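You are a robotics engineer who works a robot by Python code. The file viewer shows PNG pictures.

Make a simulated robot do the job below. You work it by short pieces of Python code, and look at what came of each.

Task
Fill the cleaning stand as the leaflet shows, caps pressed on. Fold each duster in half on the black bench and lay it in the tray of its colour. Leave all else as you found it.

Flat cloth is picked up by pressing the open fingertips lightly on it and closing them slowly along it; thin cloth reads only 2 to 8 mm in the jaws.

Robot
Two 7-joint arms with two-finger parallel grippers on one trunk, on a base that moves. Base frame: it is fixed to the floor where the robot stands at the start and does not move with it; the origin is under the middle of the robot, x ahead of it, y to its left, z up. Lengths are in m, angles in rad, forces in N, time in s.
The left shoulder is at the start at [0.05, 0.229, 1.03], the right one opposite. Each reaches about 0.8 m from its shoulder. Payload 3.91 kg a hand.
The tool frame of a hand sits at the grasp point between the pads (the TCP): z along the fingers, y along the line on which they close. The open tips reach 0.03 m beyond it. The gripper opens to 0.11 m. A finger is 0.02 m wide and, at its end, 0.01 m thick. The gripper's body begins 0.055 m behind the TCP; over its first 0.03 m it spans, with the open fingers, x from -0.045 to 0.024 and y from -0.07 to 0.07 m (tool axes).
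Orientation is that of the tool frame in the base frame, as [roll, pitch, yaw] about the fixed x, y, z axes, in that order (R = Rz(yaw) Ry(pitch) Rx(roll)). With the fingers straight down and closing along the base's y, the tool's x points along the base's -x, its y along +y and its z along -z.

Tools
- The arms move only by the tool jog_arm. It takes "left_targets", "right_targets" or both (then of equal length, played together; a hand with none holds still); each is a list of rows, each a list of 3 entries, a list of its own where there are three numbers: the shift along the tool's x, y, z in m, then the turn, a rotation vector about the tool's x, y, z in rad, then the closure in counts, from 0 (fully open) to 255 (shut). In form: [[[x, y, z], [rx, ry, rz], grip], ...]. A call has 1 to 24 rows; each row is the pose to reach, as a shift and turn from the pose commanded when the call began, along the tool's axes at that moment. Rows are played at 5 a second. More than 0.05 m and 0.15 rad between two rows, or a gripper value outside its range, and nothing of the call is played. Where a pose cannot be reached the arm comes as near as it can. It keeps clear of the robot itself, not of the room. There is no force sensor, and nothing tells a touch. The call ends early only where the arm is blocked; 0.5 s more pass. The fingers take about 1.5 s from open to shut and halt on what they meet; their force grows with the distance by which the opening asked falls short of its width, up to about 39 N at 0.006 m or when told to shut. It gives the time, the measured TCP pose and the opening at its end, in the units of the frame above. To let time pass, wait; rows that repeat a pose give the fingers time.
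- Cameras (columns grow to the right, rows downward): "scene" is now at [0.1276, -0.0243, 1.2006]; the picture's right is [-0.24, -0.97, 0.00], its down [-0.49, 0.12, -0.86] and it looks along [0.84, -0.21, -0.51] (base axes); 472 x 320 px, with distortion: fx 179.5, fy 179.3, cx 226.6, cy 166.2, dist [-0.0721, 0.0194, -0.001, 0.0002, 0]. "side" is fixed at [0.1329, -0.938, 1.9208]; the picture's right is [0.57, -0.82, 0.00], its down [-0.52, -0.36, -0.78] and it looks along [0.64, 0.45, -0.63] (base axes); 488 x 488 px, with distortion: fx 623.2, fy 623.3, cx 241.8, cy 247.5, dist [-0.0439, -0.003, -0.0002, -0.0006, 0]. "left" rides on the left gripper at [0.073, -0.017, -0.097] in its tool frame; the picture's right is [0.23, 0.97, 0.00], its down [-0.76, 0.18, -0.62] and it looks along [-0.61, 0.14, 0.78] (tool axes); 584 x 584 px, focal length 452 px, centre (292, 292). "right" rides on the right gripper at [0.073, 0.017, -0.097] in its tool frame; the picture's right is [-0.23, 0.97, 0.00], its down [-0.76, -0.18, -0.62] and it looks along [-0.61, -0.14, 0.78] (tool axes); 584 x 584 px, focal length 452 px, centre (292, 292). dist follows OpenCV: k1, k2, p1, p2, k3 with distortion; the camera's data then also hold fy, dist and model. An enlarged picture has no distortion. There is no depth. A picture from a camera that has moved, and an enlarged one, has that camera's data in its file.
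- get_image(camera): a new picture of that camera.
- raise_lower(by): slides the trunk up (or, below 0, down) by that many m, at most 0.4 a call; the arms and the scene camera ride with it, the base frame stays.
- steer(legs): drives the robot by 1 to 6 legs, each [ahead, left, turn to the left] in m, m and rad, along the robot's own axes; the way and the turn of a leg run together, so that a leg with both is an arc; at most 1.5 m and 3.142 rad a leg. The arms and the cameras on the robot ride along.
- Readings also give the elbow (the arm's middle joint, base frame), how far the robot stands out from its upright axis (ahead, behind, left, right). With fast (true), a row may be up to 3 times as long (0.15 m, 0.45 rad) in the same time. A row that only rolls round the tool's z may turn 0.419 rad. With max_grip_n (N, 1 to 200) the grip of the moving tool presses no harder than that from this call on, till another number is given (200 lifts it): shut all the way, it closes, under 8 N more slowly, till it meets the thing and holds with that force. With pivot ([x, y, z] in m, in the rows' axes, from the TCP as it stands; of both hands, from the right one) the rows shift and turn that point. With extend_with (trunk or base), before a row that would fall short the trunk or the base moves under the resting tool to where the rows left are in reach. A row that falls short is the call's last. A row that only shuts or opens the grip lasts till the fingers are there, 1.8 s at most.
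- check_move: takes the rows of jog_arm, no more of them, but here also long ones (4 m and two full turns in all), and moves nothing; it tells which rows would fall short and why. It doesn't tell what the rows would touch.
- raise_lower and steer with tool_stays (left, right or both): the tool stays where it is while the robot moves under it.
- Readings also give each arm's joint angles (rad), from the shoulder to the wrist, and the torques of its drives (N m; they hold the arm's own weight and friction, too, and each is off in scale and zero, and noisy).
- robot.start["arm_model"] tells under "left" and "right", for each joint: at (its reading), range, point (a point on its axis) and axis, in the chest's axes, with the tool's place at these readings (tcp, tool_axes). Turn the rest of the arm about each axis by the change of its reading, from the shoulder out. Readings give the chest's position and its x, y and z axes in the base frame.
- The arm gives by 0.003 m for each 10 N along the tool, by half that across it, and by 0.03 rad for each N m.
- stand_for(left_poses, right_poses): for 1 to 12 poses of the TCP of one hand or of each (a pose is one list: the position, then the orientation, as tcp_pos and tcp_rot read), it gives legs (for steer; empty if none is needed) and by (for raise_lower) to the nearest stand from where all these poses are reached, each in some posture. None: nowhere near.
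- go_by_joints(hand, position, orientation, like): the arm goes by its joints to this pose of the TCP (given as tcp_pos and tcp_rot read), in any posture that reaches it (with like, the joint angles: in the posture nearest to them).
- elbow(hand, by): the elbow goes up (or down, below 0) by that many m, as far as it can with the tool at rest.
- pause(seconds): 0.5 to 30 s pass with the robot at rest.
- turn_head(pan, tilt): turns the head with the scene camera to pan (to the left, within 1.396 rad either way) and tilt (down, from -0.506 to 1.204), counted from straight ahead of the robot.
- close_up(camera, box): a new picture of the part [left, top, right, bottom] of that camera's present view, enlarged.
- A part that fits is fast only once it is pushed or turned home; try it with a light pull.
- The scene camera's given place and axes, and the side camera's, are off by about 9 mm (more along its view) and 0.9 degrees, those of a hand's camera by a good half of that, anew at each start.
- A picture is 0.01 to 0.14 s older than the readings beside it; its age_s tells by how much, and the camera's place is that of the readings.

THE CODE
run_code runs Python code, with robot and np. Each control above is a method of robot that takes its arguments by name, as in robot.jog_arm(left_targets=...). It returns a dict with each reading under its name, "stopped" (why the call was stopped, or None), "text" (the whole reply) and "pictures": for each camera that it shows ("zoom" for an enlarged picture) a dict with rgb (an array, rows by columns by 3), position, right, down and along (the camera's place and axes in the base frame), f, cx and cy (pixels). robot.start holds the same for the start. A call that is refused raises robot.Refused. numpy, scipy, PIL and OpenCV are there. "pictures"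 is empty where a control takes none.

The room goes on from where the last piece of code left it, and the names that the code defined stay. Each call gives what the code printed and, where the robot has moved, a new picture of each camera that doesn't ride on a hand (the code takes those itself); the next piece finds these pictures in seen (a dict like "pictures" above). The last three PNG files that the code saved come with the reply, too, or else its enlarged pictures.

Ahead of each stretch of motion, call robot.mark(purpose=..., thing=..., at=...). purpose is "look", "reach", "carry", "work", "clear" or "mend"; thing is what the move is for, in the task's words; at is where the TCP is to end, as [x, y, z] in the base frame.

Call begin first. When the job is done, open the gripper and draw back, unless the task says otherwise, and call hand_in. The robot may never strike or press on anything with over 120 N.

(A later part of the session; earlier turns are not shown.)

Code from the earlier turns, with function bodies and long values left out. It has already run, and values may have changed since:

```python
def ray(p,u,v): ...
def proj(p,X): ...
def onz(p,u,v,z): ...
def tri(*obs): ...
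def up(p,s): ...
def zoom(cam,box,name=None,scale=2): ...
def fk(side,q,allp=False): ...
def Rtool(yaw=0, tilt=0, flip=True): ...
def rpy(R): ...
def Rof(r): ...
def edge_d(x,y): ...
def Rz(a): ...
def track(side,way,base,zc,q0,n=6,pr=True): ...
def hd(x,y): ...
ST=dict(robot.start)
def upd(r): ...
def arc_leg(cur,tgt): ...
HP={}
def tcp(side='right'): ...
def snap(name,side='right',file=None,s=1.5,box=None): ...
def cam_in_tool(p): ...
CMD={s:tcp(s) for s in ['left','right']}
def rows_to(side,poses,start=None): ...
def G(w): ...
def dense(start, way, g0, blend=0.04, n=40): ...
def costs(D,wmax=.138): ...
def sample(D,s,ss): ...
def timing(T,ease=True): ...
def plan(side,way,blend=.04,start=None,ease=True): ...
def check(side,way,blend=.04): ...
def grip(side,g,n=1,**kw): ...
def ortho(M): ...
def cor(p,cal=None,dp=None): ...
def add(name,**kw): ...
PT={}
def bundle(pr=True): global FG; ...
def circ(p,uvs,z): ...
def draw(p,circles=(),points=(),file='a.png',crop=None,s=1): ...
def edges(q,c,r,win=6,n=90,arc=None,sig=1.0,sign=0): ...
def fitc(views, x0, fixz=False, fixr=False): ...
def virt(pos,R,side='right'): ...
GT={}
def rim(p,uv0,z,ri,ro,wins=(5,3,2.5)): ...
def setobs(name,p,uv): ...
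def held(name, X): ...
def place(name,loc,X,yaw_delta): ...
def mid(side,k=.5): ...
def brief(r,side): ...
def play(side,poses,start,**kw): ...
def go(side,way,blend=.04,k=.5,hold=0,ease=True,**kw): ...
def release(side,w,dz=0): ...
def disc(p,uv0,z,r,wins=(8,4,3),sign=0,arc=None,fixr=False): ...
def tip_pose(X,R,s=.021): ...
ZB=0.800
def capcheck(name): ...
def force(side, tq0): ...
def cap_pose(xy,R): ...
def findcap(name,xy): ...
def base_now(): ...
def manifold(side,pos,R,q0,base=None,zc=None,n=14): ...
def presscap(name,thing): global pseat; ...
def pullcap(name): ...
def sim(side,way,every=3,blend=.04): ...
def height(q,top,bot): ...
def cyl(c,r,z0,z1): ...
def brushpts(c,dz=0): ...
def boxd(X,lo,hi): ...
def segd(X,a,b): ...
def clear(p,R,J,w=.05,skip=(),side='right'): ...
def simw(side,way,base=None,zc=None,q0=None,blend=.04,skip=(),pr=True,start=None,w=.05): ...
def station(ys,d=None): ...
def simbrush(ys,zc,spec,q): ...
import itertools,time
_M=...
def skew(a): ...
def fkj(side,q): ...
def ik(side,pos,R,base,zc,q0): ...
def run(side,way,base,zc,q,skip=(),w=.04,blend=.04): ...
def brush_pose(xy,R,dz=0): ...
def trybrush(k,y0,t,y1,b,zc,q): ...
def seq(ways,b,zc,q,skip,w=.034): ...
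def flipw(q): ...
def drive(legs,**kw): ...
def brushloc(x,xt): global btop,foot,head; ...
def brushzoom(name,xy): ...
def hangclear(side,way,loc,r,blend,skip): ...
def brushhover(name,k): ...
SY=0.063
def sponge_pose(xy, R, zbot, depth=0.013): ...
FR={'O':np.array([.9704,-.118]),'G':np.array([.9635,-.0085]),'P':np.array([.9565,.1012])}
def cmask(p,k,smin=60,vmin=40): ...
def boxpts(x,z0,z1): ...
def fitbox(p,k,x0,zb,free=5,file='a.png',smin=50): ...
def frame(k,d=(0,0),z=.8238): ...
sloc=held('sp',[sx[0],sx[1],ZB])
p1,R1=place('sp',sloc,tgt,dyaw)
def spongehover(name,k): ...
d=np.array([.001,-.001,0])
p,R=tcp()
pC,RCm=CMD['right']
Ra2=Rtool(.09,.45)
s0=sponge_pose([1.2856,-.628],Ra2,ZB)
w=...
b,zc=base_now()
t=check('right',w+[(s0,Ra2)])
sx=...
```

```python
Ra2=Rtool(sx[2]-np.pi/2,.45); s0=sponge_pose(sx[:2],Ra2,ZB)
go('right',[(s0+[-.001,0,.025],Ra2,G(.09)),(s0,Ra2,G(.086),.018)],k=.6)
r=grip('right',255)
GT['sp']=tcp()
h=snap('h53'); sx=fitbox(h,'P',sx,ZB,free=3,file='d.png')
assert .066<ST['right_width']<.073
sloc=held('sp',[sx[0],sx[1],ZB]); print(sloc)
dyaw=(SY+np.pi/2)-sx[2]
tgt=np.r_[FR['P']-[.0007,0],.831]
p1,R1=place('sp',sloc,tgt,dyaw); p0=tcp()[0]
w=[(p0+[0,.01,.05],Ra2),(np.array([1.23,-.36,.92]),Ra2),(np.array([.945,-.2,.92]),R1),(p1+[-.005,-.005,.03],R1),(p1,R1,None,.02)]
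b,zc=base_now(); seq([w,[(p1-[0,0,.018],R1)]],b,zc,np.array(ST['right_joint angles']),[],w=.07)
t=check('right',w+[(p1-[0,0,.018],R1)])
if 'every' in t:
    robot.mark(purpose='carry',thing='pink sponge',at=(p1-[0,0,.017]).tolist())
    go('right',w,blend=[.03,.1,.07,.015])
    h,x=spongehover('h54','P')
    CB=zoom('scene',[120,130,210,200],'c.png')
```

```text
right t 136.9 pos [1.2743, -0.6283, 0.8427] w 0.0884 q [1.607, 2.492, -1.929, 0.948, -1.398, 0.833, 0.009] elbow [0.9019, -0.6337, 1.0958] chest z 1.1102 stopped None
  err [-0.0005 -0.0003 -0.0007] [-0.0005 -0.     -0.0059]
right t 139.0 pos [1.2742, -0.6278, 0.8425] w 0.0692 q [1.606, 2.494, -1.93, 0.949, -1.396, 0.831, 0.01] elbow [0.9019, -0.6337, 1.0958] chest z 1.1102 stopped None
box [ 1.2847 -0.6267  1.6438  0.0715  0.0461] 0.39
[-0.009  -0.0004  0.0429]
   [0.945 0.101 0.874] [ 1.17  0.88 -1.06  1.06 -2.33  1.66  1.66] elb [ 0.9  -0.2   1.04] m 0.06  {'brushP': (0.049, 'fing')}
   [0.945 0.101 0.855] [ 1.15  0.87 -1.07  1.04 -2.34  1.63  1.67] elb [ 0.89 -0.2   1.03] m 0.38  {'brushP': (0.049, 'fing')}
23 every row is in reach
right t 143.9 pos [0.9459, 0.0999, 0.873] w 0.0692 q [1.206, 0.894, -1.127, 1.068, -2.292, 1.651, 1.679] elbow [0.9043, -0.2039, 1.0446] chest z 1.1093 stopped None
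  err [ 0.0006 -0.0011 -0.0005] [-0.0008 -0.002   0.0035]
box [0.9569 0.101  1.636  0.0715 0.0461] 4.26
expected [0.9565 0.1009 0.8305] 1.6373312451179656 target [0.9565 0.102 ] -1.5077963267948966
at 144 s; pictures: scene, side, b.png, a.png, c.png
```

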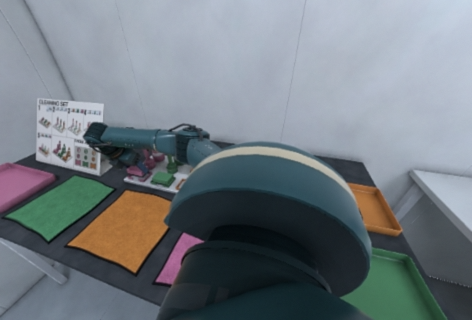

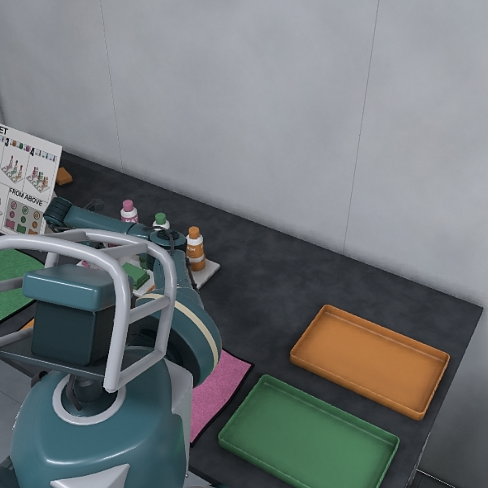

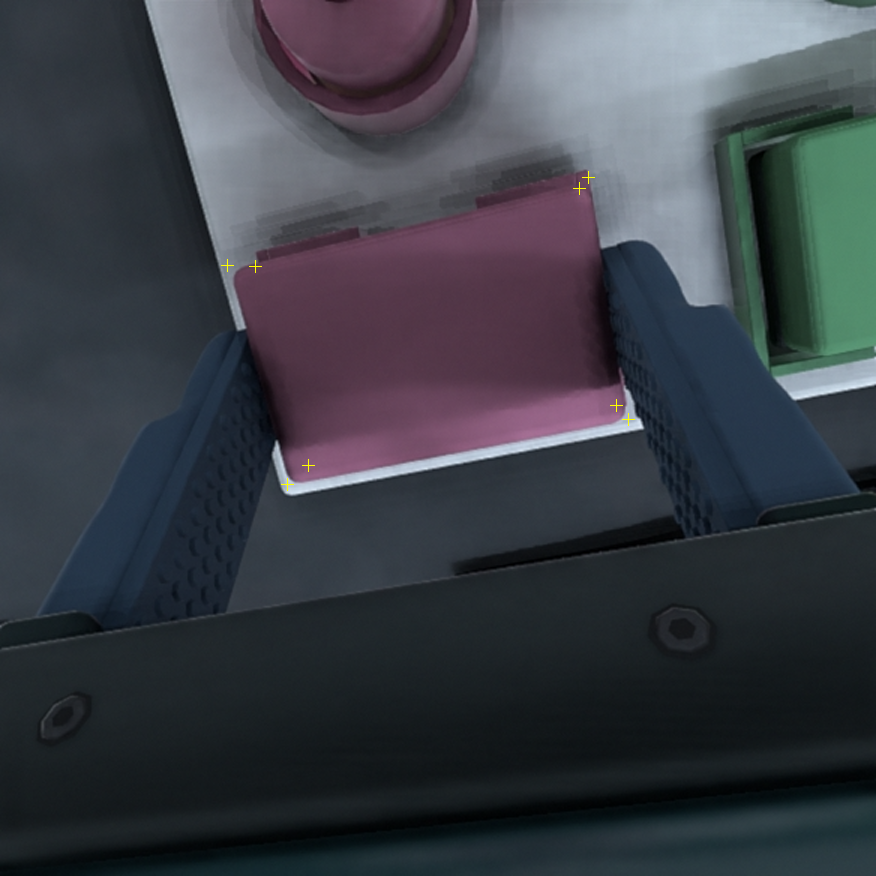

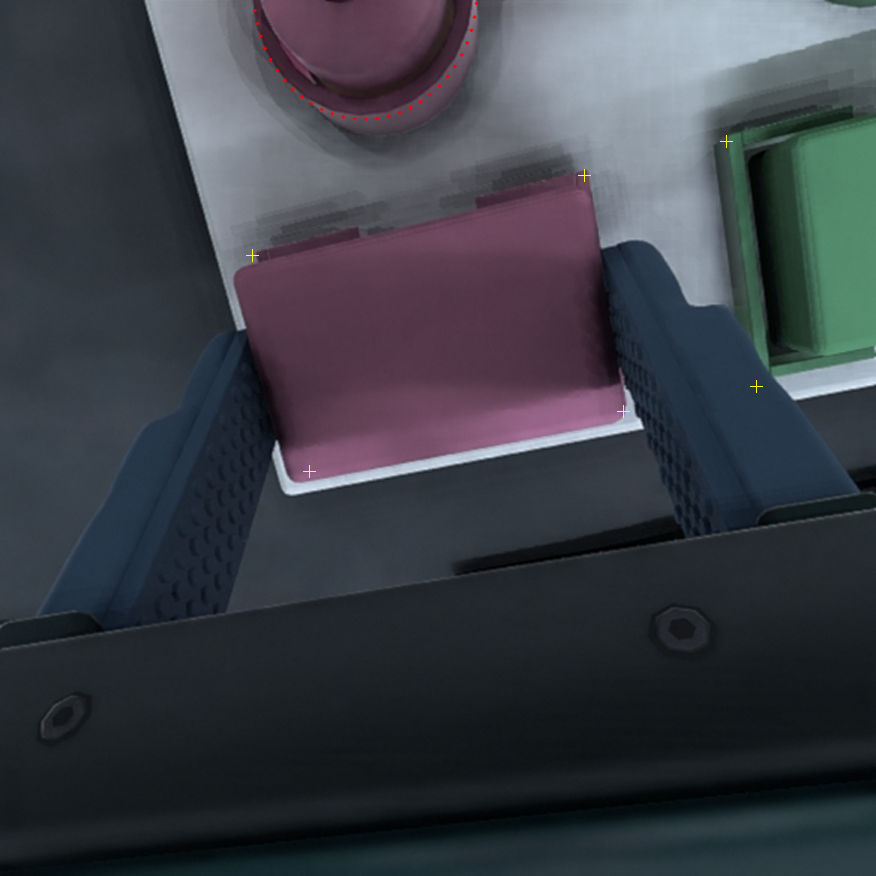

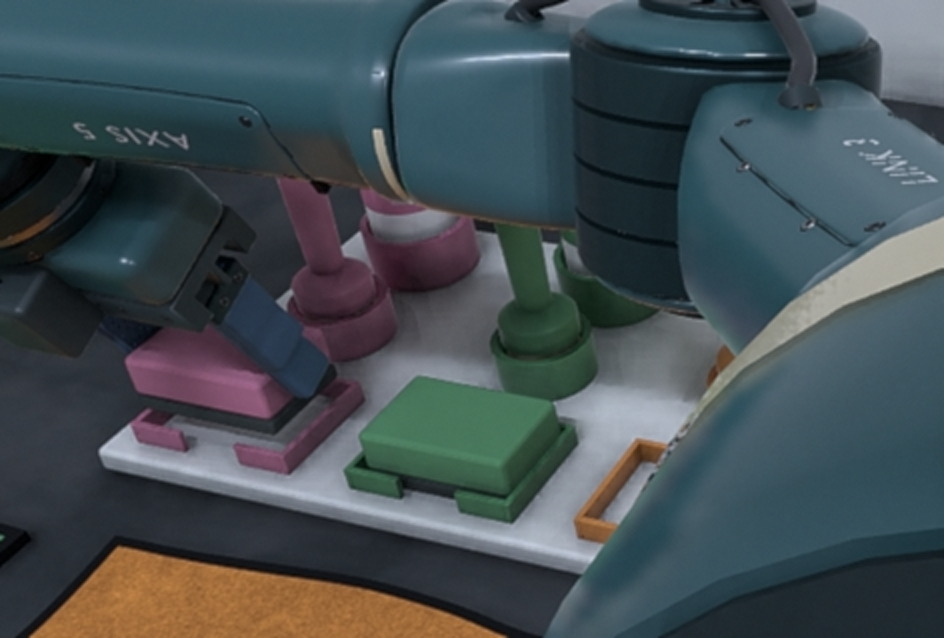

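```python
pC,RCm=CMD['right']; d=np.array([.0006,0,0])
go('right',[(pC+d+[0,0,-.005],RCm,None,.004),(pC+d+[0,0,-.0175],RCm,None,.006)],blend=.001,k=0)
h=snap('h55',file='a.png'); p,R=tcp(); print('foot',p+R@sloc)
CB=zoom('scene',[120,130,210,200],'c.png')
# search for the orange sponge
SO=np.array([1.1912,.5117]); aO=1.254
def so_pose(R,zb=ZB,xy=SO,low=.005):
    t=np.arccos(-R[2,2]); hd=R[:2,2]/np.linalg.norm(R[:2,2])
    return np.r_[np.array(xy)-hd*(.03*np.sin(t)-.006),zb+low+.03*np.cos(t)+.01*np.sin(t)]
def swivels(side,pos,R,b,zc,q0,n=12):
    out=[]
    for dq in np.linspace(-1.2,1.6,n):
        q=np.array(q0); q[0]+=dq
        q,e,J=ik(side,pos,R,b,zc,q)
        if e>.001: q,e,J=ik(side,pos,R,b,zc,q)
        if e<.001: out.append((q,J))
    return out
t0=time.time(); L=[]
for t in [.6,.75,.9,1.0]:
    R=Rtool(aO,t); p=so_pose(R)
    for ys in [.05,.1,.15,.2,.25]:
        for z in [1.0,1.06,1.12,1.2]:
            bb,_=station(ys)
            for q,J in swivels('right',p,R,bb,z,[1.2,1.5,-1.3,.9,-1.3,.8,-.4],6):
                c=clear(p,R,J,.065); lim=_M['right'][5]; mm=min((q-lim[:,0]).min(),(lim[:,1]-q).min())
                L.append((min(v[0] for v in c.values()),t,ys,z,q.round(2),J[3].round(2),round(mm,2),{a:v for a,v in c.items() if v[0]<.06}))
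L.sort(key=lambda x:-x[0])
for t in [.6,.75,.9,1.0]:
    for l in [l for l in L if l[1]==t and l[4][3]>.4][:4]: print(l)
print(time.time()-t0)
```

```text
right t 145.1 pos [0.9463, 0.0999, 0.8575] w 0.0692 q [1.18, 0.887, -1.133, 1.049, -2.297, 1.614, 1.686] elbow [0.8971, -0.203, 1.0377] chest z 1.1093 stopped None
  err [ 0.0004 -0.0011  0.0015] [ 0.0001 -0.002   0.004 ]
foot [0.9569 0.101  0.815 ]
(-0.011, 0.6, 0.2, 1.0, array([ 2.27,  1.81, -2.  ,  1.02, -1.61,  1.15, -0.42]), array([0.95, 0.18, 0.96]), np.float64(0.56), {'leaflet': (-0.011, 'fore'), 'brushP': (0.058, 'upper')})
(-0.012, 0.6, 0.15, 1.0, array([ 2.22,  1.64, -2.16,  0.89, -1.41,  1.03, -0.41]), array([0.95, 0.18, 0.99]), np.float64(0.4), {'leaflet': (-0.012, 'fore')})
(-0.013, 0.6, 0.15, 1.0, array([ 1.81,  1.62, -1.82,  0.89, -1.35,  1.  , -0.42]), array([0.95, 0.18, 1.  ]), np.float64(0.75), {'leaflet': (-0.013, 'fore')})
(-0.013, 0.6, 0.2, 1.0, array([ 1.87,  1.78, -1.78,  1.02, -1.43,  1.05, -0.42]), array([0.95, 0.18, 0.98]), np.float64(0.78), {'leaflet': (-0.013, 'fore')})
(0.01, 0.75, 0.15, 1.0, array([ 2.31,  1.77, -2.16,  1.03, -1.49,  0.92, -0.41]), array([0.95, 0.15, 0.96]), np.float64(0.41), {'leaflet': (0.01, 'fore'), 'brushP': (0.037, 'upper')})
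(0.007, 0.75, 0.15, 1.0, array([ 1.85,  1.73, -1.87,  1.03, -1.31,  0.82, -0.43]), array([0.95, 0.14, 0.99]), np.float64(0.7), {'leaflet': (0.007, 'fore'), 'brushP': (0.05, 'upper')})
(0.007, 0.75, 0.2, 1.0, array([ 2.34,  1.93, -1.99,  1.13, -1.63,  1.05, -0.44]), array([0.94, 0.16, 0.93]), np.float64(0.57), {'leaflet': (0.007, 'fore'), 'brushP': (0.041, 'upper')})
(0.006, 0.75, 0.1, 1.0, array([ 0.51,  1.56, -0.6 ,  0.87, -1.23,  0.79, -0.44]), array([0.95, 0.14, 0.99]), np.float64(0.83), {'leaflet': (0.006, 'fore'), 'brushP': (0.056, 'upper')})
(0.026, 0.9, 0.1, 1.0, array([ 2.36,  1.69, -2.39,  0.99, -1.26,  0.64, -0.46]), array([0.96, 0.12, 0.97]), np.float64(0.17), {'leaflet': (0.026, 'fore'), 'bottles': (0.055, 'fore'), 'brushP': (0.033, 'fore')})
(0.025, 0.9, 0.05, 1.0, array([ 0.65,  1.42, -0.59,  0.8 , -1.33,  0.68, -0.47]), array([0.95, 0.12, 0.96]), np.float64(0.77), {'leaflet': (0.025, 'fore'), 'bottles': (0.057, 'fore'), 'brushP': (0.03, 'fore')})
(0.024, 0.9, 0.05, 1.0, array([ 0.91,  1.46, -0.97,  0.8 , -1.2 ,  0.64, -0.5 ]), array([0.95, 0.12, 0.98]), np.float64(0.77), {'leaflet': (0.024, 'fore'), 'bottles': (0.059, 'fore'), 'brushP': (0.038, 'fore')})
(0.024, 0.9, 0.15, 1.0, array([ 1.9 ,  1.82, -1.94,  1.12, -1.24,  0.65, -0.5 ]), array([0.95, 0.12, 0.97]), np.float64(0.62), {'leaflet': (0.024, 'fore'), 'brushP': (0.037, 'fore')})
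(0.032, 1.0, 0.05, 1.0, array([ 0.83,  1.51, -1.03,  0.88, -0.96,  0.46, -0.62]), array([0.96, 0.11, 0.98]), np.float64(0.84), {'leaflet': (0.033, 'fore'), 'bottles': (0.05, 'fore'), 'brushP': (0.032, 'fore')})
(0.032, 1.0, 0.05, 1.0, array([ 1.05,  1.51, -1.28,  0.88, -0.91,  0.45, -0.64]), array([0.96, 0.11, 0.99]), np.float64(0.84), {'leaflet': (0.032, 'fore'), 'bottles': (0.051, 'fore'), 'brushP': (0.035, 'fore')})
(0.032, 1.0, 0.05, 1.0, array([ 1.33,  1.52, -1.59,  0.88, -0.86,  0.44, -0.66]), array([0.96, 0.11, 0.99]), np.float64(0.84), {'leaflet': (0.032, 'fore'), 'bottles': (0.053, 'fore'), 'brushP': (0.038, 'fore')})
(0.032, 1.0, 0.1, 1.0, array([ 1.88,  1.7 , -2.06,  1.05, -1.  ,  0.46, -0.61]), array([0.96, 0.1 , 0.98]), np.float64(0.5), {'leaflet': (0.034, 'fore'), 'bottles': (0.049, 'fore'), 'brushP': (0.032, 'fore')})
3.8543686866760254
at 145 s; pictures: scene, side, a.png, c.png
```

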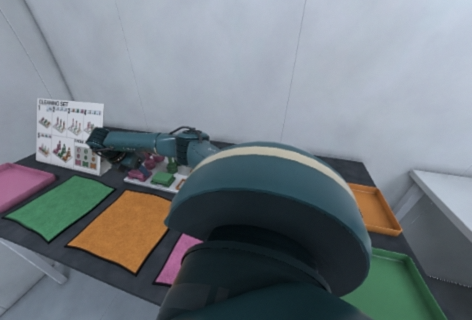

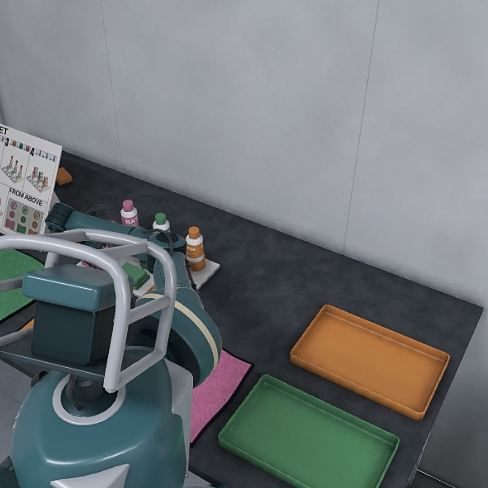

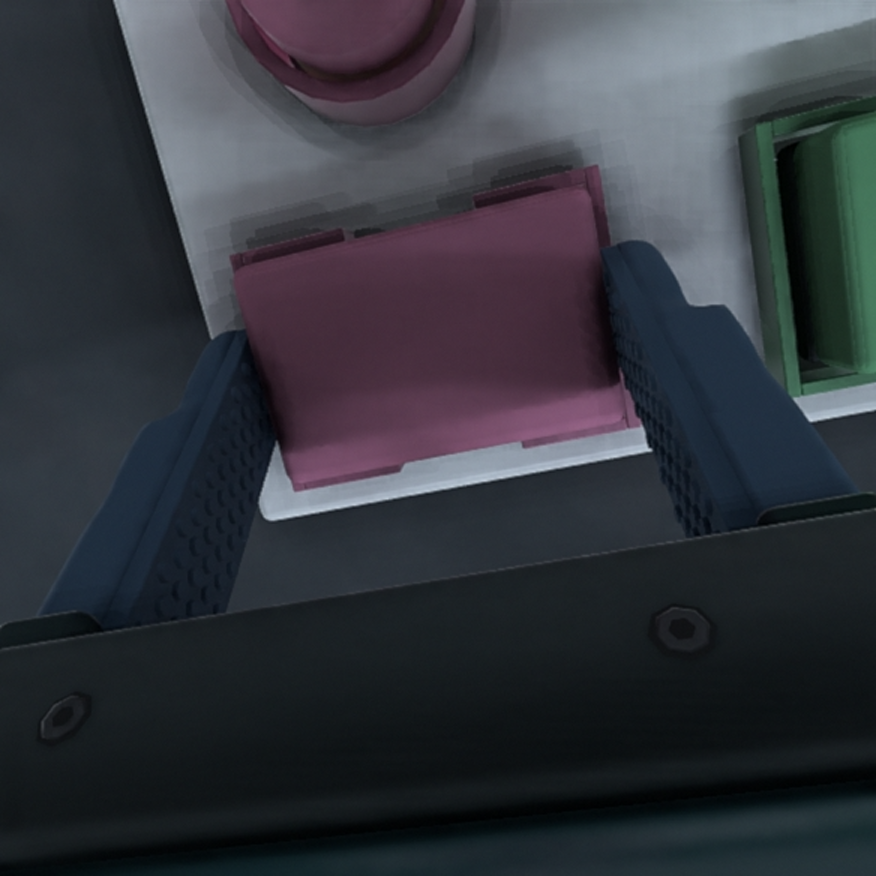

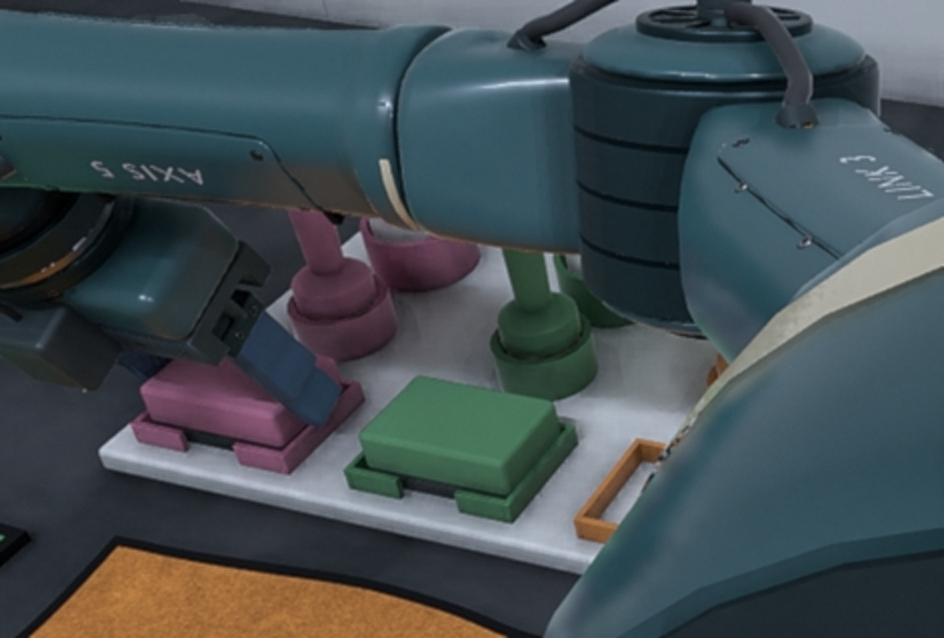

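```python
def so_pose(R,zb=ZB,xy=SO,low=.011):
    t=np.arccos(-R[2,2]); hd=R[:2,2]/np.linalg.norm(R[:2,2])
    corner=.03*np.sin(t)-.01*np.cos(t)
    return np.r_[np.array(xy)-hd*(corner+.004),zb+low+.03*np.cos(t)+.01*np.sin(t)]
b,zc=base_now(); qn=np.array(ST['right_joint angles']); pC,RCm=CMD['right']
L=[];t0=time.time()
for t,ys,z in itertools.product([.9,1.0,1.1],[0.0,.04,.08],[.97,1.02,1.07]):
    R=Rtool(aO,t); p=so_pose(R); bb,m=station(ys); dv=np.r_[np.array(bb[:2])-b[:2],z-zc]
    pre=p+[-.01,-.13,.14]
    # at the rear stand the hand goes to pre-dv, then rides
    wa=[(pC+[-.005,0,.07],RCm),(np.array([1.0,.0,1.04]),Rtool(.5,.6)),(pre-dv,R)]
    q,e0,m0,wo0,J,_=run('right',wa,b,zc,qn,w=.065)
    wb=[(p+[-.004,-.04,.055],R),(p,R)]
    q2,e,mm,wo,J,zm=run('right',wb,bb,z,q,w=.065)
    if max(e,e0)<.001: L.append((min(v[0] for v in wo.values()),t,ys,z,q2.round(2),J[3].round(2),round(min(mm,m0),2),{a:v for a,v in wo.items() if v[0]<.06}))
L.sort(key=lambda x:-x[0])
for l in L[:14]: print(l)
print(time.time()-t0)
```

```text
(0.03, 1.0, 0.08, 1.02, array([ 1.64,  1.62, -1.95,  1.  , -0.79,  0.39, -0.72]), array([0.96, 0.1 , 1.01]), np.float64(0.23), {'leaflet': (0.03, 'fore'), 'bottles': (0.047, 'fore'), 'brushP': (0.048, 'fore')})
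(0.029, 1.0, 0.04, 1.02, array([ 1.41,  1.49, -1.74,  0.85, -0.74,  0.4 , -0.73]), array([0.96, 0.11, 1.01]), np.float64(0.23), {'leaflet': (0.029, 'fore'), 'bottles': (0.047, 'fore'), 'brushP': (0.05, 'fore')})
(0.028, 1.1, 0.0, 1.02, array([ 1.27,  1.37, -1.62,  0.72, -0.46,  0.34, -0.99]), array([0.95, 0.1 , 0.99]), np.float64(0.23), {'leaflet': (0.028, 'rail'), 'bottles': (0.034, 'fore'), 'brushP': (0.036, 'fore')})
(0.028, 1.1, 0.04, 1.02, array([ 1.58,  1.51, -2.01,  0.9 , -0.29,  0.28, -1.11]), array([0.96, 0.1 , 1.01]), np.float64(0.23), {'leaflet': (0.028, 'rail'), 'bottles': (0.034, 'fore'), 'brushP': (0.039, 'fore')})
(0.028, 1.1, 0.08, 1.02, array([ 1.95,  1.67, -2.27,  1.04, -0.57,  0.29, -0.96]), array([0.96, 0.09, 1.  ]), np.float64(0.23), {'leaflet': (0.028, 'rail'), 'bottles': (0.032, 'fore'), 'brushP': (0.033, 'fore')})
(0.027, 1.0, 0.0, 1.02, array([ 1.24,  1.33, -1.46,  0.64, -0.85,  0.48, -0.72]), array([0.94, 0.11, 0.99]), np.float64(0.23), {'leaflet': (0.027, 'fore'), 'bottles': (0.045, 'fore'), 'brushP': (0.044, 'fore')})
(0.026, 0.9, 0.08, 0.97, array([ 1.45,  1.61, -1.52,  0.96, -1.2 ,  0.66, -0.43]), array([0.96, 0.11, 0.97]), np.float64(0.23), {'leaflet': (0.028, 'fore'), 'bottles': (0.039, 'fore'), 'brushG': (0.049, 'upper'), 'brushP': (0.026, 'fore')})
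(0.024, 0.9, 0.04, 0.97, array([ 1.34,  1.47, -1.35,  0.8 , -1.24,  0.7 , -0.44]), array([0.95, 0.11, 0.96]), np.float64(0.23), {'leaflet': (0.027, 'fore'), 'bottles': (0.038, 'fore'), 'brushG': (0.044, 'upper'), 'brushP': (0.024, 'fore')})
(0.023, 1.1, 0.0, 1.07, array([ 1.21,  1.27, -1.81,  0.58,  0.15,  0.35, -1.44]), array([0.94, 0.12, 1.03]), np.float64(0.23), {'leaflet': (0.023, 'fore'), 'bottles': (0.054, 'fore')})
(0.023, 1.1, 0.08, 1.07, array([ 1.9 ,  1.54, -2.56,  0.95,  0.51,  0.29, -1.8 ]), array([0.96, 0.13, 1.06]), np.float64(0.01), {'leaflet': (0.023, 'fore'), 'bottles': (0.047, 'fore'), 'brushP': (0.055, 'fore')})
(0.021, 0.9, 0.0, 0.97, array([ 1.31,  1.28, -1.14,  0.56, -1.37,  0.77, -0.51]), array([0.94, 0.13, 0.95]), np.float64(0.23), {'leaflet': (0.021, 'fore'), 'bottles': (0.037, 'fore'), 'brushG': (0.04, 'upper'), 'brushP': (0.022, 'fore')})
(0.019, 0.9, 0.08, 1.02, array([ 1.48,  1.58, -1.74,  0.94, -0.97,  0.52, -0.57]), array([0.96, 0.12, 1.02]), np.float64(0.23), {'leaflet': (0.019, 'fore'), 'bottles': (0.059, 'fore')})
(0.019, 1.1, 0.04, 1.07, array([ 1.61,  1.39, -2.37,  0.8 ,  0.65,  0.33, -1.8 ]), array([0.95, 0.13, 1.06]), np.float64(0.12), {'leaflet': (0.019, 'fore'), 'bottles': (0.051, 'fore')})
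(0.018, 0.9, 0.04, 1.02, array([ 1.32,  1.44, -1.54,  0.77, -0.99,  0.56, -0.57]), array([0.95, 0.12, 1.01]), np.float64(0.23), {'leaflet': (0.018, 'fore'), 'bottles': (0.058, 'fore'), 'brushP': (0.058, 'fore')})
1.883263349533081
at 145 s; pictures: none, as the robot has not moved
```

```python
RS=Rtool(aO,1.0); ps=so_pose(RS); bb,m=station(.06); dv=np.r_[np.array(bb[:2])-b[:2],1.02-zc]; print(ps,m)
pre=ps+[-.01,-.13,.14]
wa=[(pC+[-.008,0,.075],RCm),(np.array([1.0,.02,1.03]),Rtool(.45,.6)),(pre-dv,RS,G(.068))]
seq([wa],b,zc,qn,[],w=.086)
t=check('right',wa)
if 'every' in t:
    release('right',.083,-.001)
    robot.mark(purpose='reach',thing='orange sponge',at=ps.tolist())
    go('right',wa,blend=[.03,.07])
    r=drive([[m,0,0]])
    def trunk(by,**kw):
        r=upd(robot.raise_lower(by=float(by),**kw))
        for s in CMD: CMD[s]=tcp(s)
        brief(r,'right'); return r
    print('edge',edge_d(*base_now()[0][:2]))
    snap('h56',file='a.png')
```

```text
[1.1838 0.489  0.8356] 0.4779261847604826
   [ 1.207 -0.118  1.065] [ 1.52  2.   -1.36  1.36 -1.28  0.77 -0.36] elb [ 0.98 -0.51  1.12] m 0.22  {}
12 every row is in reach
right t 145.9 pos [0.9463, 0.1007, 0.8559] w 0.083 q [1.178, 0.887, -1.133, 1.049, -2.297, 1.611, 1.686] elbow [0.9004, -0.2021, 1.0363] chest z 1.1093 stopped None
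  err [ 0.0004 -0.0003  0.0009] [ 0.0001 -0.002   0.004 ]
right t 148.9 pos [1.2076, -0.1192, 1.065] w 0.0695 q [1.51, 2.014, -1.365, 1.367, -1.258, 0.766, -0.374] elbow [0.9817, -0.5103, 1.1197] chest z 1.1109 stopped None
  err [ 0.0003 -0.0015  0.0001] [-0.0011  0.003   0.0049]
base [ 0.4254 -0.0088  1.6467] edge 0.175 None
right t 152.0 pos [1.1697, 0.3578, 1.0651] w 0.0683 q [1.51, 2.014, -1.365, 1.37, -1.26, 0.764, -0.37] elbow [0.9478, -0.0342, 1.1224] chest z 1.1101 stopped None
edge 0.17479124787861994
at 152 s; pictures: scene, side, a.png
```

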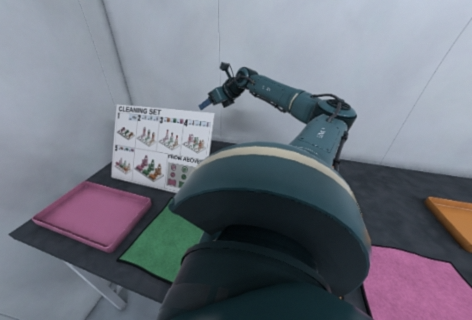

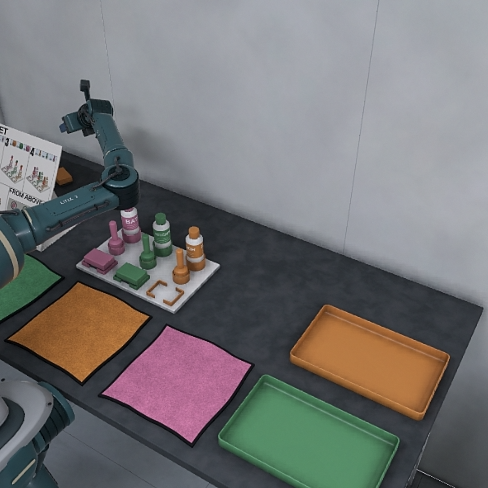

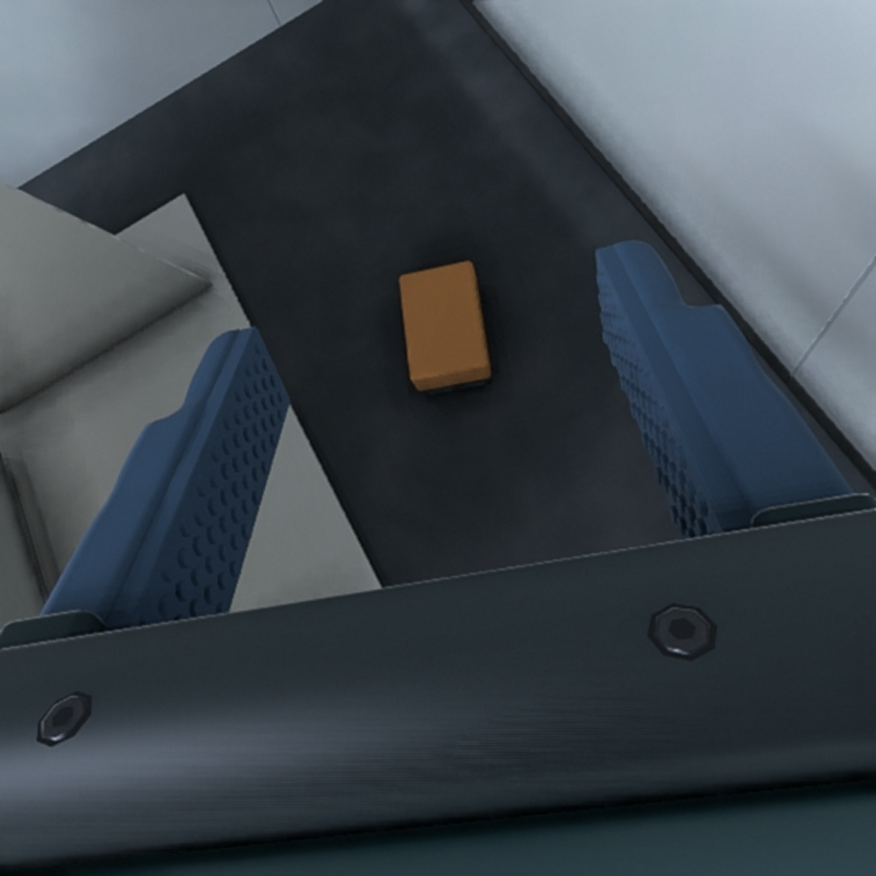

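```python
sx=fitbox(HP['h56'],'O',[SO[0],SO[1],aO,.0715,.0461],ZB,free=3,file='d.png')
r=trunk(-.09)
RS=Rtool(sx[2],1.0); ps=so_pose(RS,xy=sx[:2])
wb=[(ps+[-.004,-.03,.045],RS)]
b,zc=base_now(); seq([wb,[(ps,RS)]],b,zc,np.array(ST['right_joint angles']),[],w=.068)
t=check('right',wb+[(ps,RS)])
```

```text
box [1.1919 0.513  1.2507 0.0715 0.0461] 0.3
right t 153.7 pos [1.1695, 0.3576, 0.975] w 0.0683 q [1.51, 2.012, -1.363, 1.368, -1.26, 0.764, -0.37] elbow [0.948, -0.0307, 1.0327] chest z 1.0226 stopped None
   [1.18  0.46  0.881] [ 1.52  1.7  -1.68  1.09 -1.09  0.48 -0.49] elb [0.96 0.06 1.02] m 0.62  {'leaflet': (0.037, 'fore')}
   [1.184 0.49  0.836] [ 1.49  1.55 -1.84  0.91 -0.71  0.39 -0.76] elb [0.96 0.11 1.02] m 0.73  {'leaflet': (0.027, 'fore')}
6 every row is in reach
at 154 s; pictures: scene, side, d.png
```

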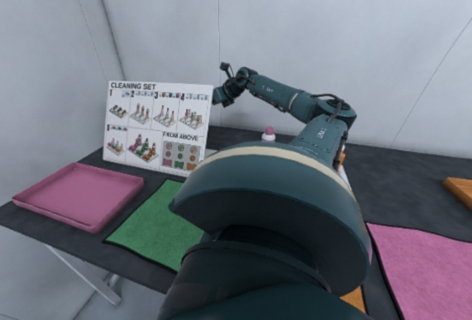

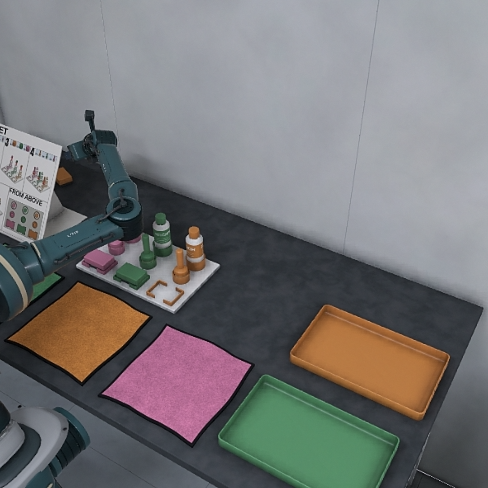

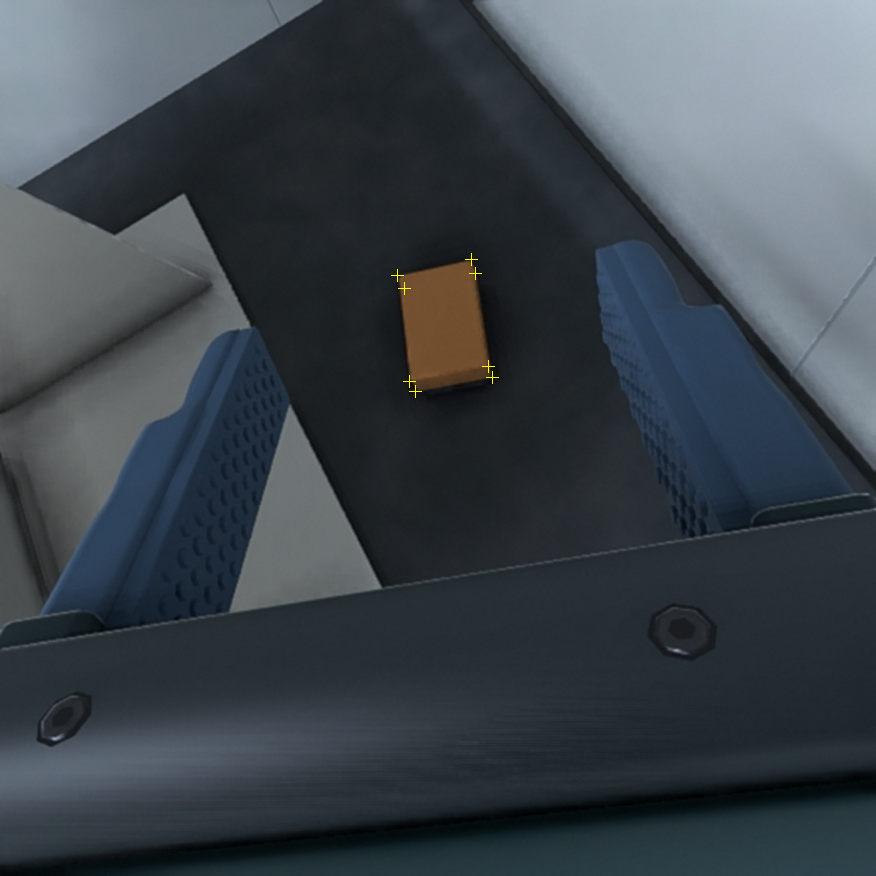

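```python
go('right',[(ps+[-.004,-.03,.045],RS,None,.035)],k=1)
h=snap('h57'); sx=fitbox(h,'O',sx,ZB,free=3,file='a.png')
zoom('scene',[180,70,330,170],'b.png'); zoom('side',[20,120,170,270],'c.png')
RS=Rtool(sx[2],1.0); ps=so_pose(RS,xy=sx[:2])
b,zc=base_now(); seq([[(ps,RS)]],b,zc,np.array(ST['right_joint angles']),[],w=.068);
```

```text
right t 155.2 pos [1.1798, 0.4604, 0.8805] w 0.0683 q [1.489, 1.691, -1.646, 1.075, -1.061, 0.487, -0.504] elbow [0.9589, 0.0675, 1.0235] chest z 1.0226 stopped None
  err [-0.0006  0.0001 -0.0001] [0.001  0.0029 0.003 ]
box [1.1914 0.511  1.2448 0.0715 0.0461] 0.85
   [1.184 0.488 0.836] [ 1.45  1.56 -1.8   0.93 -0.74  0.38 -0.73] elb [0.96 0.11 1.02] m 0.77  {'leaflet': (0.028, 'fore')}
at 155 s; pictures: scene, side, a.png, b.png, c.png
```

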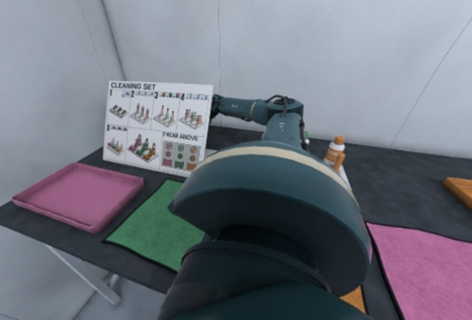

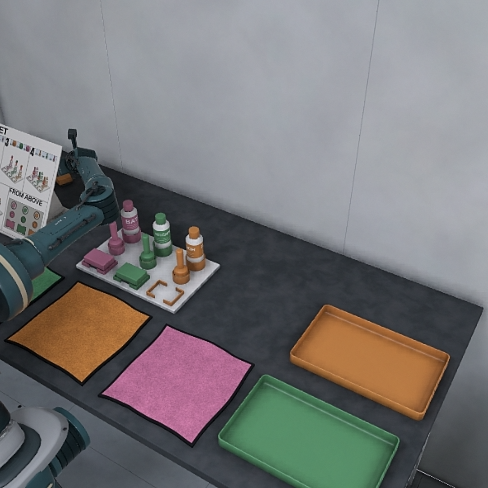

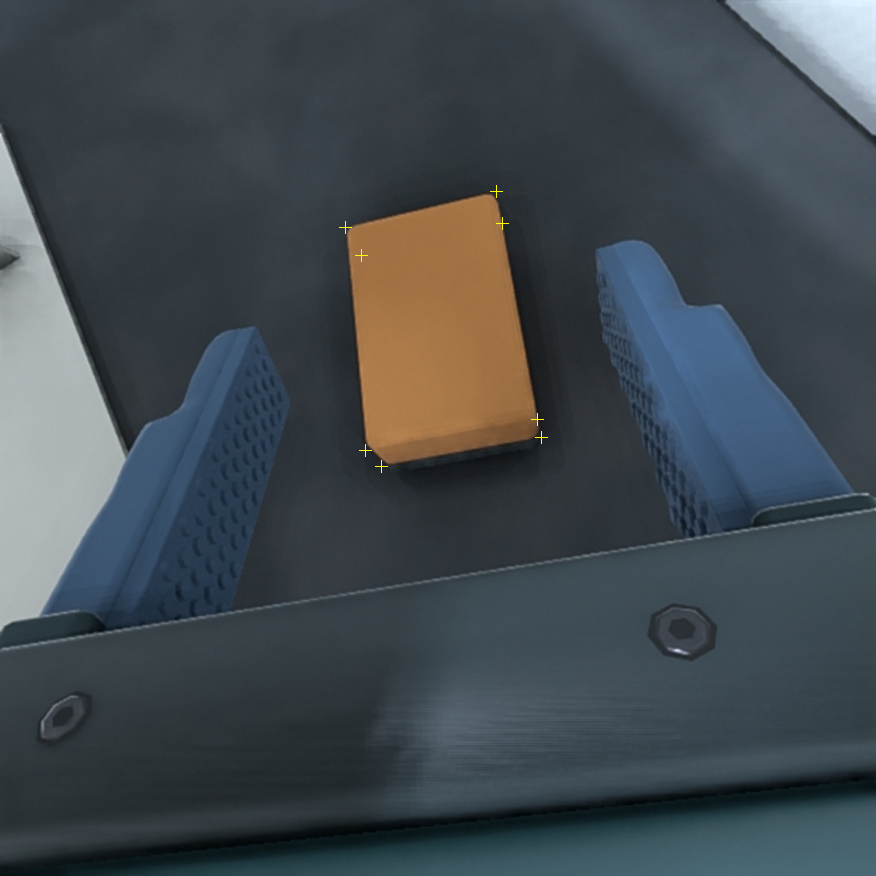

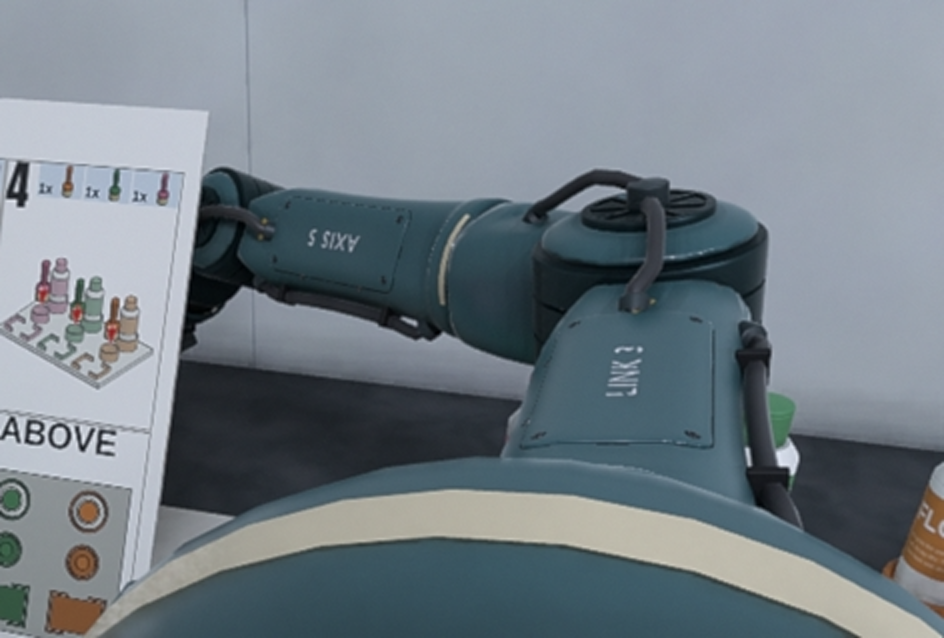

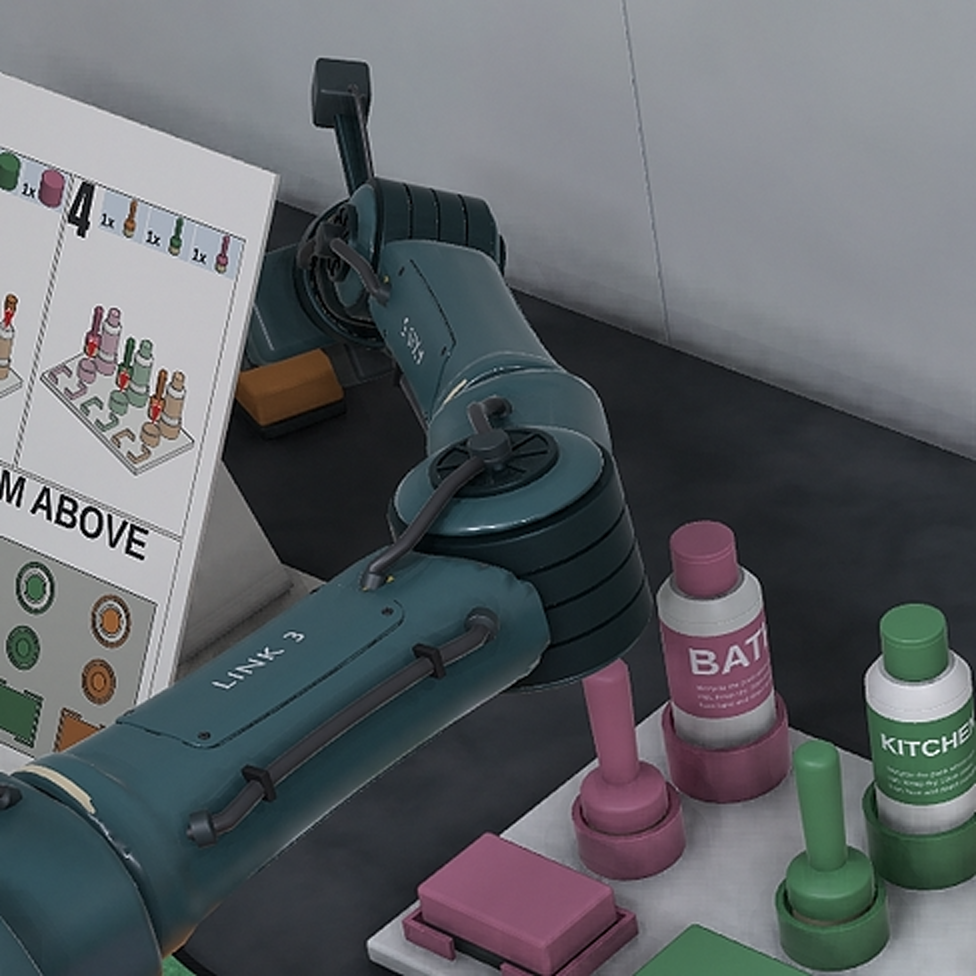

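```python
go('right',[(ps+[-.001,-.004,.018],RS,G(.066),.025),(ps,RS,G(.062),.015)],k=.6)
r=grip('right',255)
GT['sp']=tcp()
h=snap('h58'); sx=fitbox(h,'O',sx,ZB,free=3,file='a.png')
sloc=held('sp',[sx[0],sx[1],ZB]); print(sloc)
dyaw=(SY+np.pi/2)-sx[2]
tgt=np.r_[FR['O'],.831]
p1,R1=place('sp',sloc,tgt,dyaw); p0=tcp()[0]; print(p1)
b,zc=base_now()
w0=[(p0+[-.004,-.025,.045],RS),(p0+[-.005,-.14,.15],RS)]
q=seq([w0],b,zc,np.array(ST['right_joint angles']),[],w=.045)
for ys,z in [(-.45,1.02),(-.45,1.08),(-.42,1.1)]:
    bb,m=station(ys); print(ys,z,m)
    w=[(np.array([1.2,-.21,.98]),Rtool(1.4,1.0)),(np.array([1.05,-.25,.94]),R1),(p1+[-.005,-.05,.04],R1),(p1,R1)]
    seq([w,[(p1-[0,0,.018],R1)]],bb,z,q,[],w=.06)
```

```text
right t 156.5 pos [1.1843, 0.4886, 0.8369] w 0.0623 q [1.417, 1.555, -1.752, 0.925, -0.764, 0.38, -0.71] elbow [0.9558, 0.104, 1.0147] chest z 1.0226 stopped None
  err [0.0006 0.0002 0.0013] [-0.0023 -0.0036 -0.0042]
right t 158.3 pos [1.1848, 0.4888, 0.8369] w 0.0446 q [1.415, 1.553, -1.751, 0.92, -0.761, 0.382, -0.714] elbow [0.9537, 0.1086, 1.0147] chest z 1.0226 stopped None
box [1.1921 0.5116 1.2426 0.0715 0.0461] 1.96
[-0.0181 -0.0006  0.0401]
[ 0.9724 -0.1424  0.8679]
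   [1.18  0.349 0.987] [ 1.51  2.02 -1.33  1.34 -1.26  0.8  -0.38] elb [ 0.95 -0.03  1.03] m 0.55  {'leaflet': (0.034, 'fore')}
-0.45 1.02 -0.5110851827732794
   [ 0.972 -0.142  0.868] [ 1.52  2.2  -1.72  2.12 -1.51  0.4  -0.16] elb [ 0.96 -0.6   1.03] m 0.09  {'brushO': (0.004, 'fing')}
   [ 0.972 -0.142  0.85 ] [ 1.52  2.19 -1.78  2.11 -1.54  0.34 -0.17] elb [ 0.96 -0.59  1.02] m 0.38  {'brushO': (0.004, 'fing')}
-0.45 1.08 -0.5110851827732794
   [ 0.972 -0.142  0.868] [ 1.49  2.14 -1.91  2.07 -1.59  0.19 -0.16] elb [ 0.97 -0.58  1.09] m 0.08  {'brushO': (0.004, 'fing')}
   [ 0.972 -0.142  0.85 ] [ 1.49  2.11 -1.97  2.04 -1.64  0.13 -0.13] elb [ 0.97 -0.57  1.08] m 0.46  {'brushO': (0.004, 'fing')}
-0.42 1.1 -0.4809986210020607
   [ 0.972 -0.142  0.868] [ 1.42  2.19 -1.97  2.08 -1.13  0.1  -0.67] elb [ 0.96 -0.56  1.12] m 0.01  {'brushO': (0.004, 'fing')}
   [ 0.972 -0.142  0.85 ] [ 1.5   2.18 -2.06  2.05 -1.13  0.08 -0.71] elb [ 0.96 -0.56  1.1 ] m 0.39  {'brushO': (0.004, 'fing')}
at 158 s; pictures: scene, side, a.png
```

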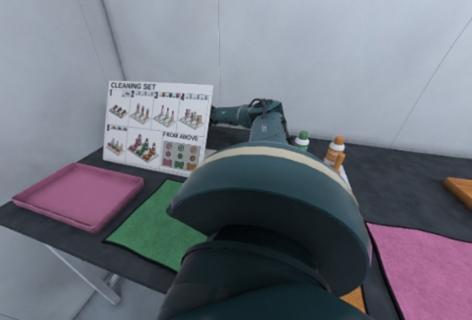

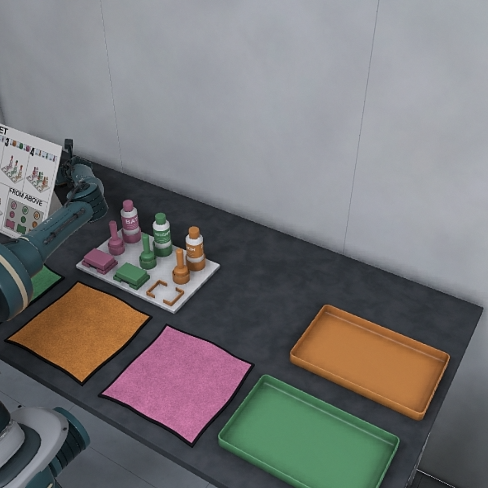

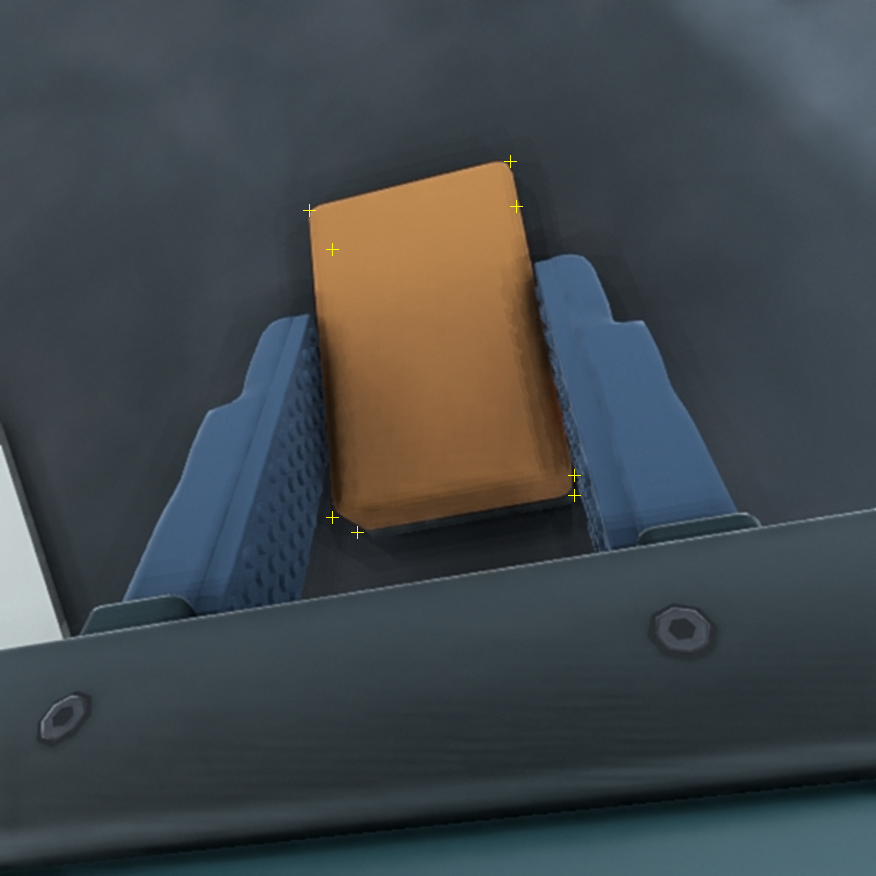

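```python
robot.mark(purpose='carry',thing='orange sponge',at=(p1-[0,0,.017]).tolist())
go('right',[(p0+[-.004,-.025,.045],RS,None,.03),(p0+[-.005,-.14,.155],RS)])
b,zc=base_now(); B=Rz(b[2]); J=fkj('right',np.array(ST['right_joint angles']))[2]@B.T+[b[0],b[1],zc]; p,R=tcp()
wo={}
for s in np.linspace(0,-.5,26):
    dv=B@[s,0,0]
    for a,v in clear(p+dv,R,J+dv).items(): wo[a]=min(v,wo.get(a,v))
print(wo)
assert min(v[0] for v in wo.values())>.025
r=drive([[-.5,0,0]])
w=[(np.array([1.17,-.22,.975]),Rtool(1.4,1.0)),(np.array([1.04,-.24,.94]),R1),(p1+[-.005,-.035,.035],R1),(p1,R1,None,.02)]
b,zc=base_now(); seq([w,[(p1-[0,0,.018],R1)]],b,zc,np.array(ST['right_joint angles']),[],w=.045)
print(hangclear('right',w,(sloc,sloc+GT['sp'][1].T@[0,0,.02]),.043,[.05,.05,.02],[]))
t=check('right',w+[(p1-[0,0,.018],R1)])
```

```text
right t 160.2 pos [1.1785, 0.3489, 0.9916] w 0.0444 q [1.513, 2.012, -1.306, 1.339, -1.29, 0.824, -0.363] elbow [0.9433, -0.0338, 1.0331] chest z 1.0198 stopped None
  err [-0.0013  0.0001 -0.0003] [-0.0023 -0.0036 -0.0022]
{'leaflet': (0.038, 'rail'), 'bottles': (0.061, 'box'), 'brushO': (0.091, 'upper'), 'brushG': (0.092, 'fore'), 'brushP': (0.103, 'fore'), 'wall': (0.112, 'fing')}
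base [ 0.4637 -0.504   1.6532] edge 0.171 None
right t 163.2 pos [1.2166, -0.1413, 0.9915] w 0.0444 q [1.513, 2.011, -1.307, 1.339, -1.288, 0.822, -0.363] elbow [0.9854, -0.5266, 1.0346] chest z 1.0194 stopped None
   [ 0.972 -0.142  0.868] [ 1.6   2.27 -1.75  2.15 -1.49  0.45 -0.22] elb [ 0.95 -0.6   1.01] m 0.07  {'brushO': (0.011, 'fing')}
   [ 0.972 -0.142  0.85 ] [ 1.6   2.26 -1.82  2.13 -1.51  0.4  -0.23] elb [ 0.95 -0.6   1.01] m 0.31  {'brushO': (0.011, 'fing')}
0.009031486337554594
11 every row is in reach
at 163 s; pictures: scene, side
```

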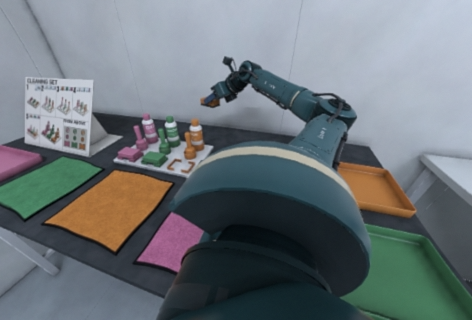

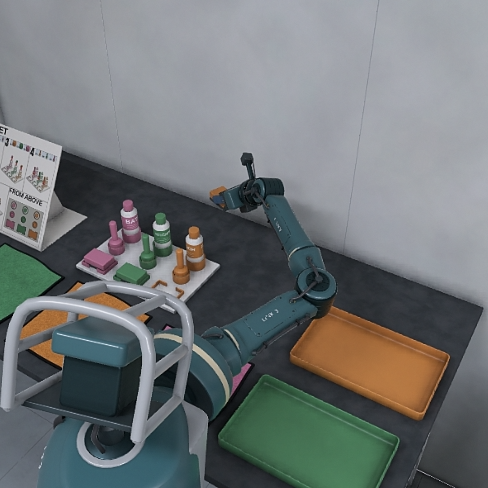

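```python
go('right',w,blend=[.05,.05,.02],k=1)
h,x=spongehover('h59','O')
CB=zoom('scene',[130,125,220,195],'c.png')
```

```text
right t 165.8 pos [0.9712, -0.1409, 0.868] w 0.0444 q [1.606, 2.265, -1.775, 2.147, -1.515, 0.44, -0.206] elbow [0.9526, -0.5987, 1.0113] chest z 1.0212 stopped None
  err [-0.0012  0.0015  0.0001] [ 0.005   0.0009 -0.0004]
box [ 0.9688 -0.1215  1.6241  0.0715  0.0461] 16.68
expected [ 0.9692 -0.1169  0.8312] 1.6334258557201107 target [ 0.9704 -0.1185] -1.5077963267948966
at 166 s; pictures: scene, side, b.png, a.png, c.png
```

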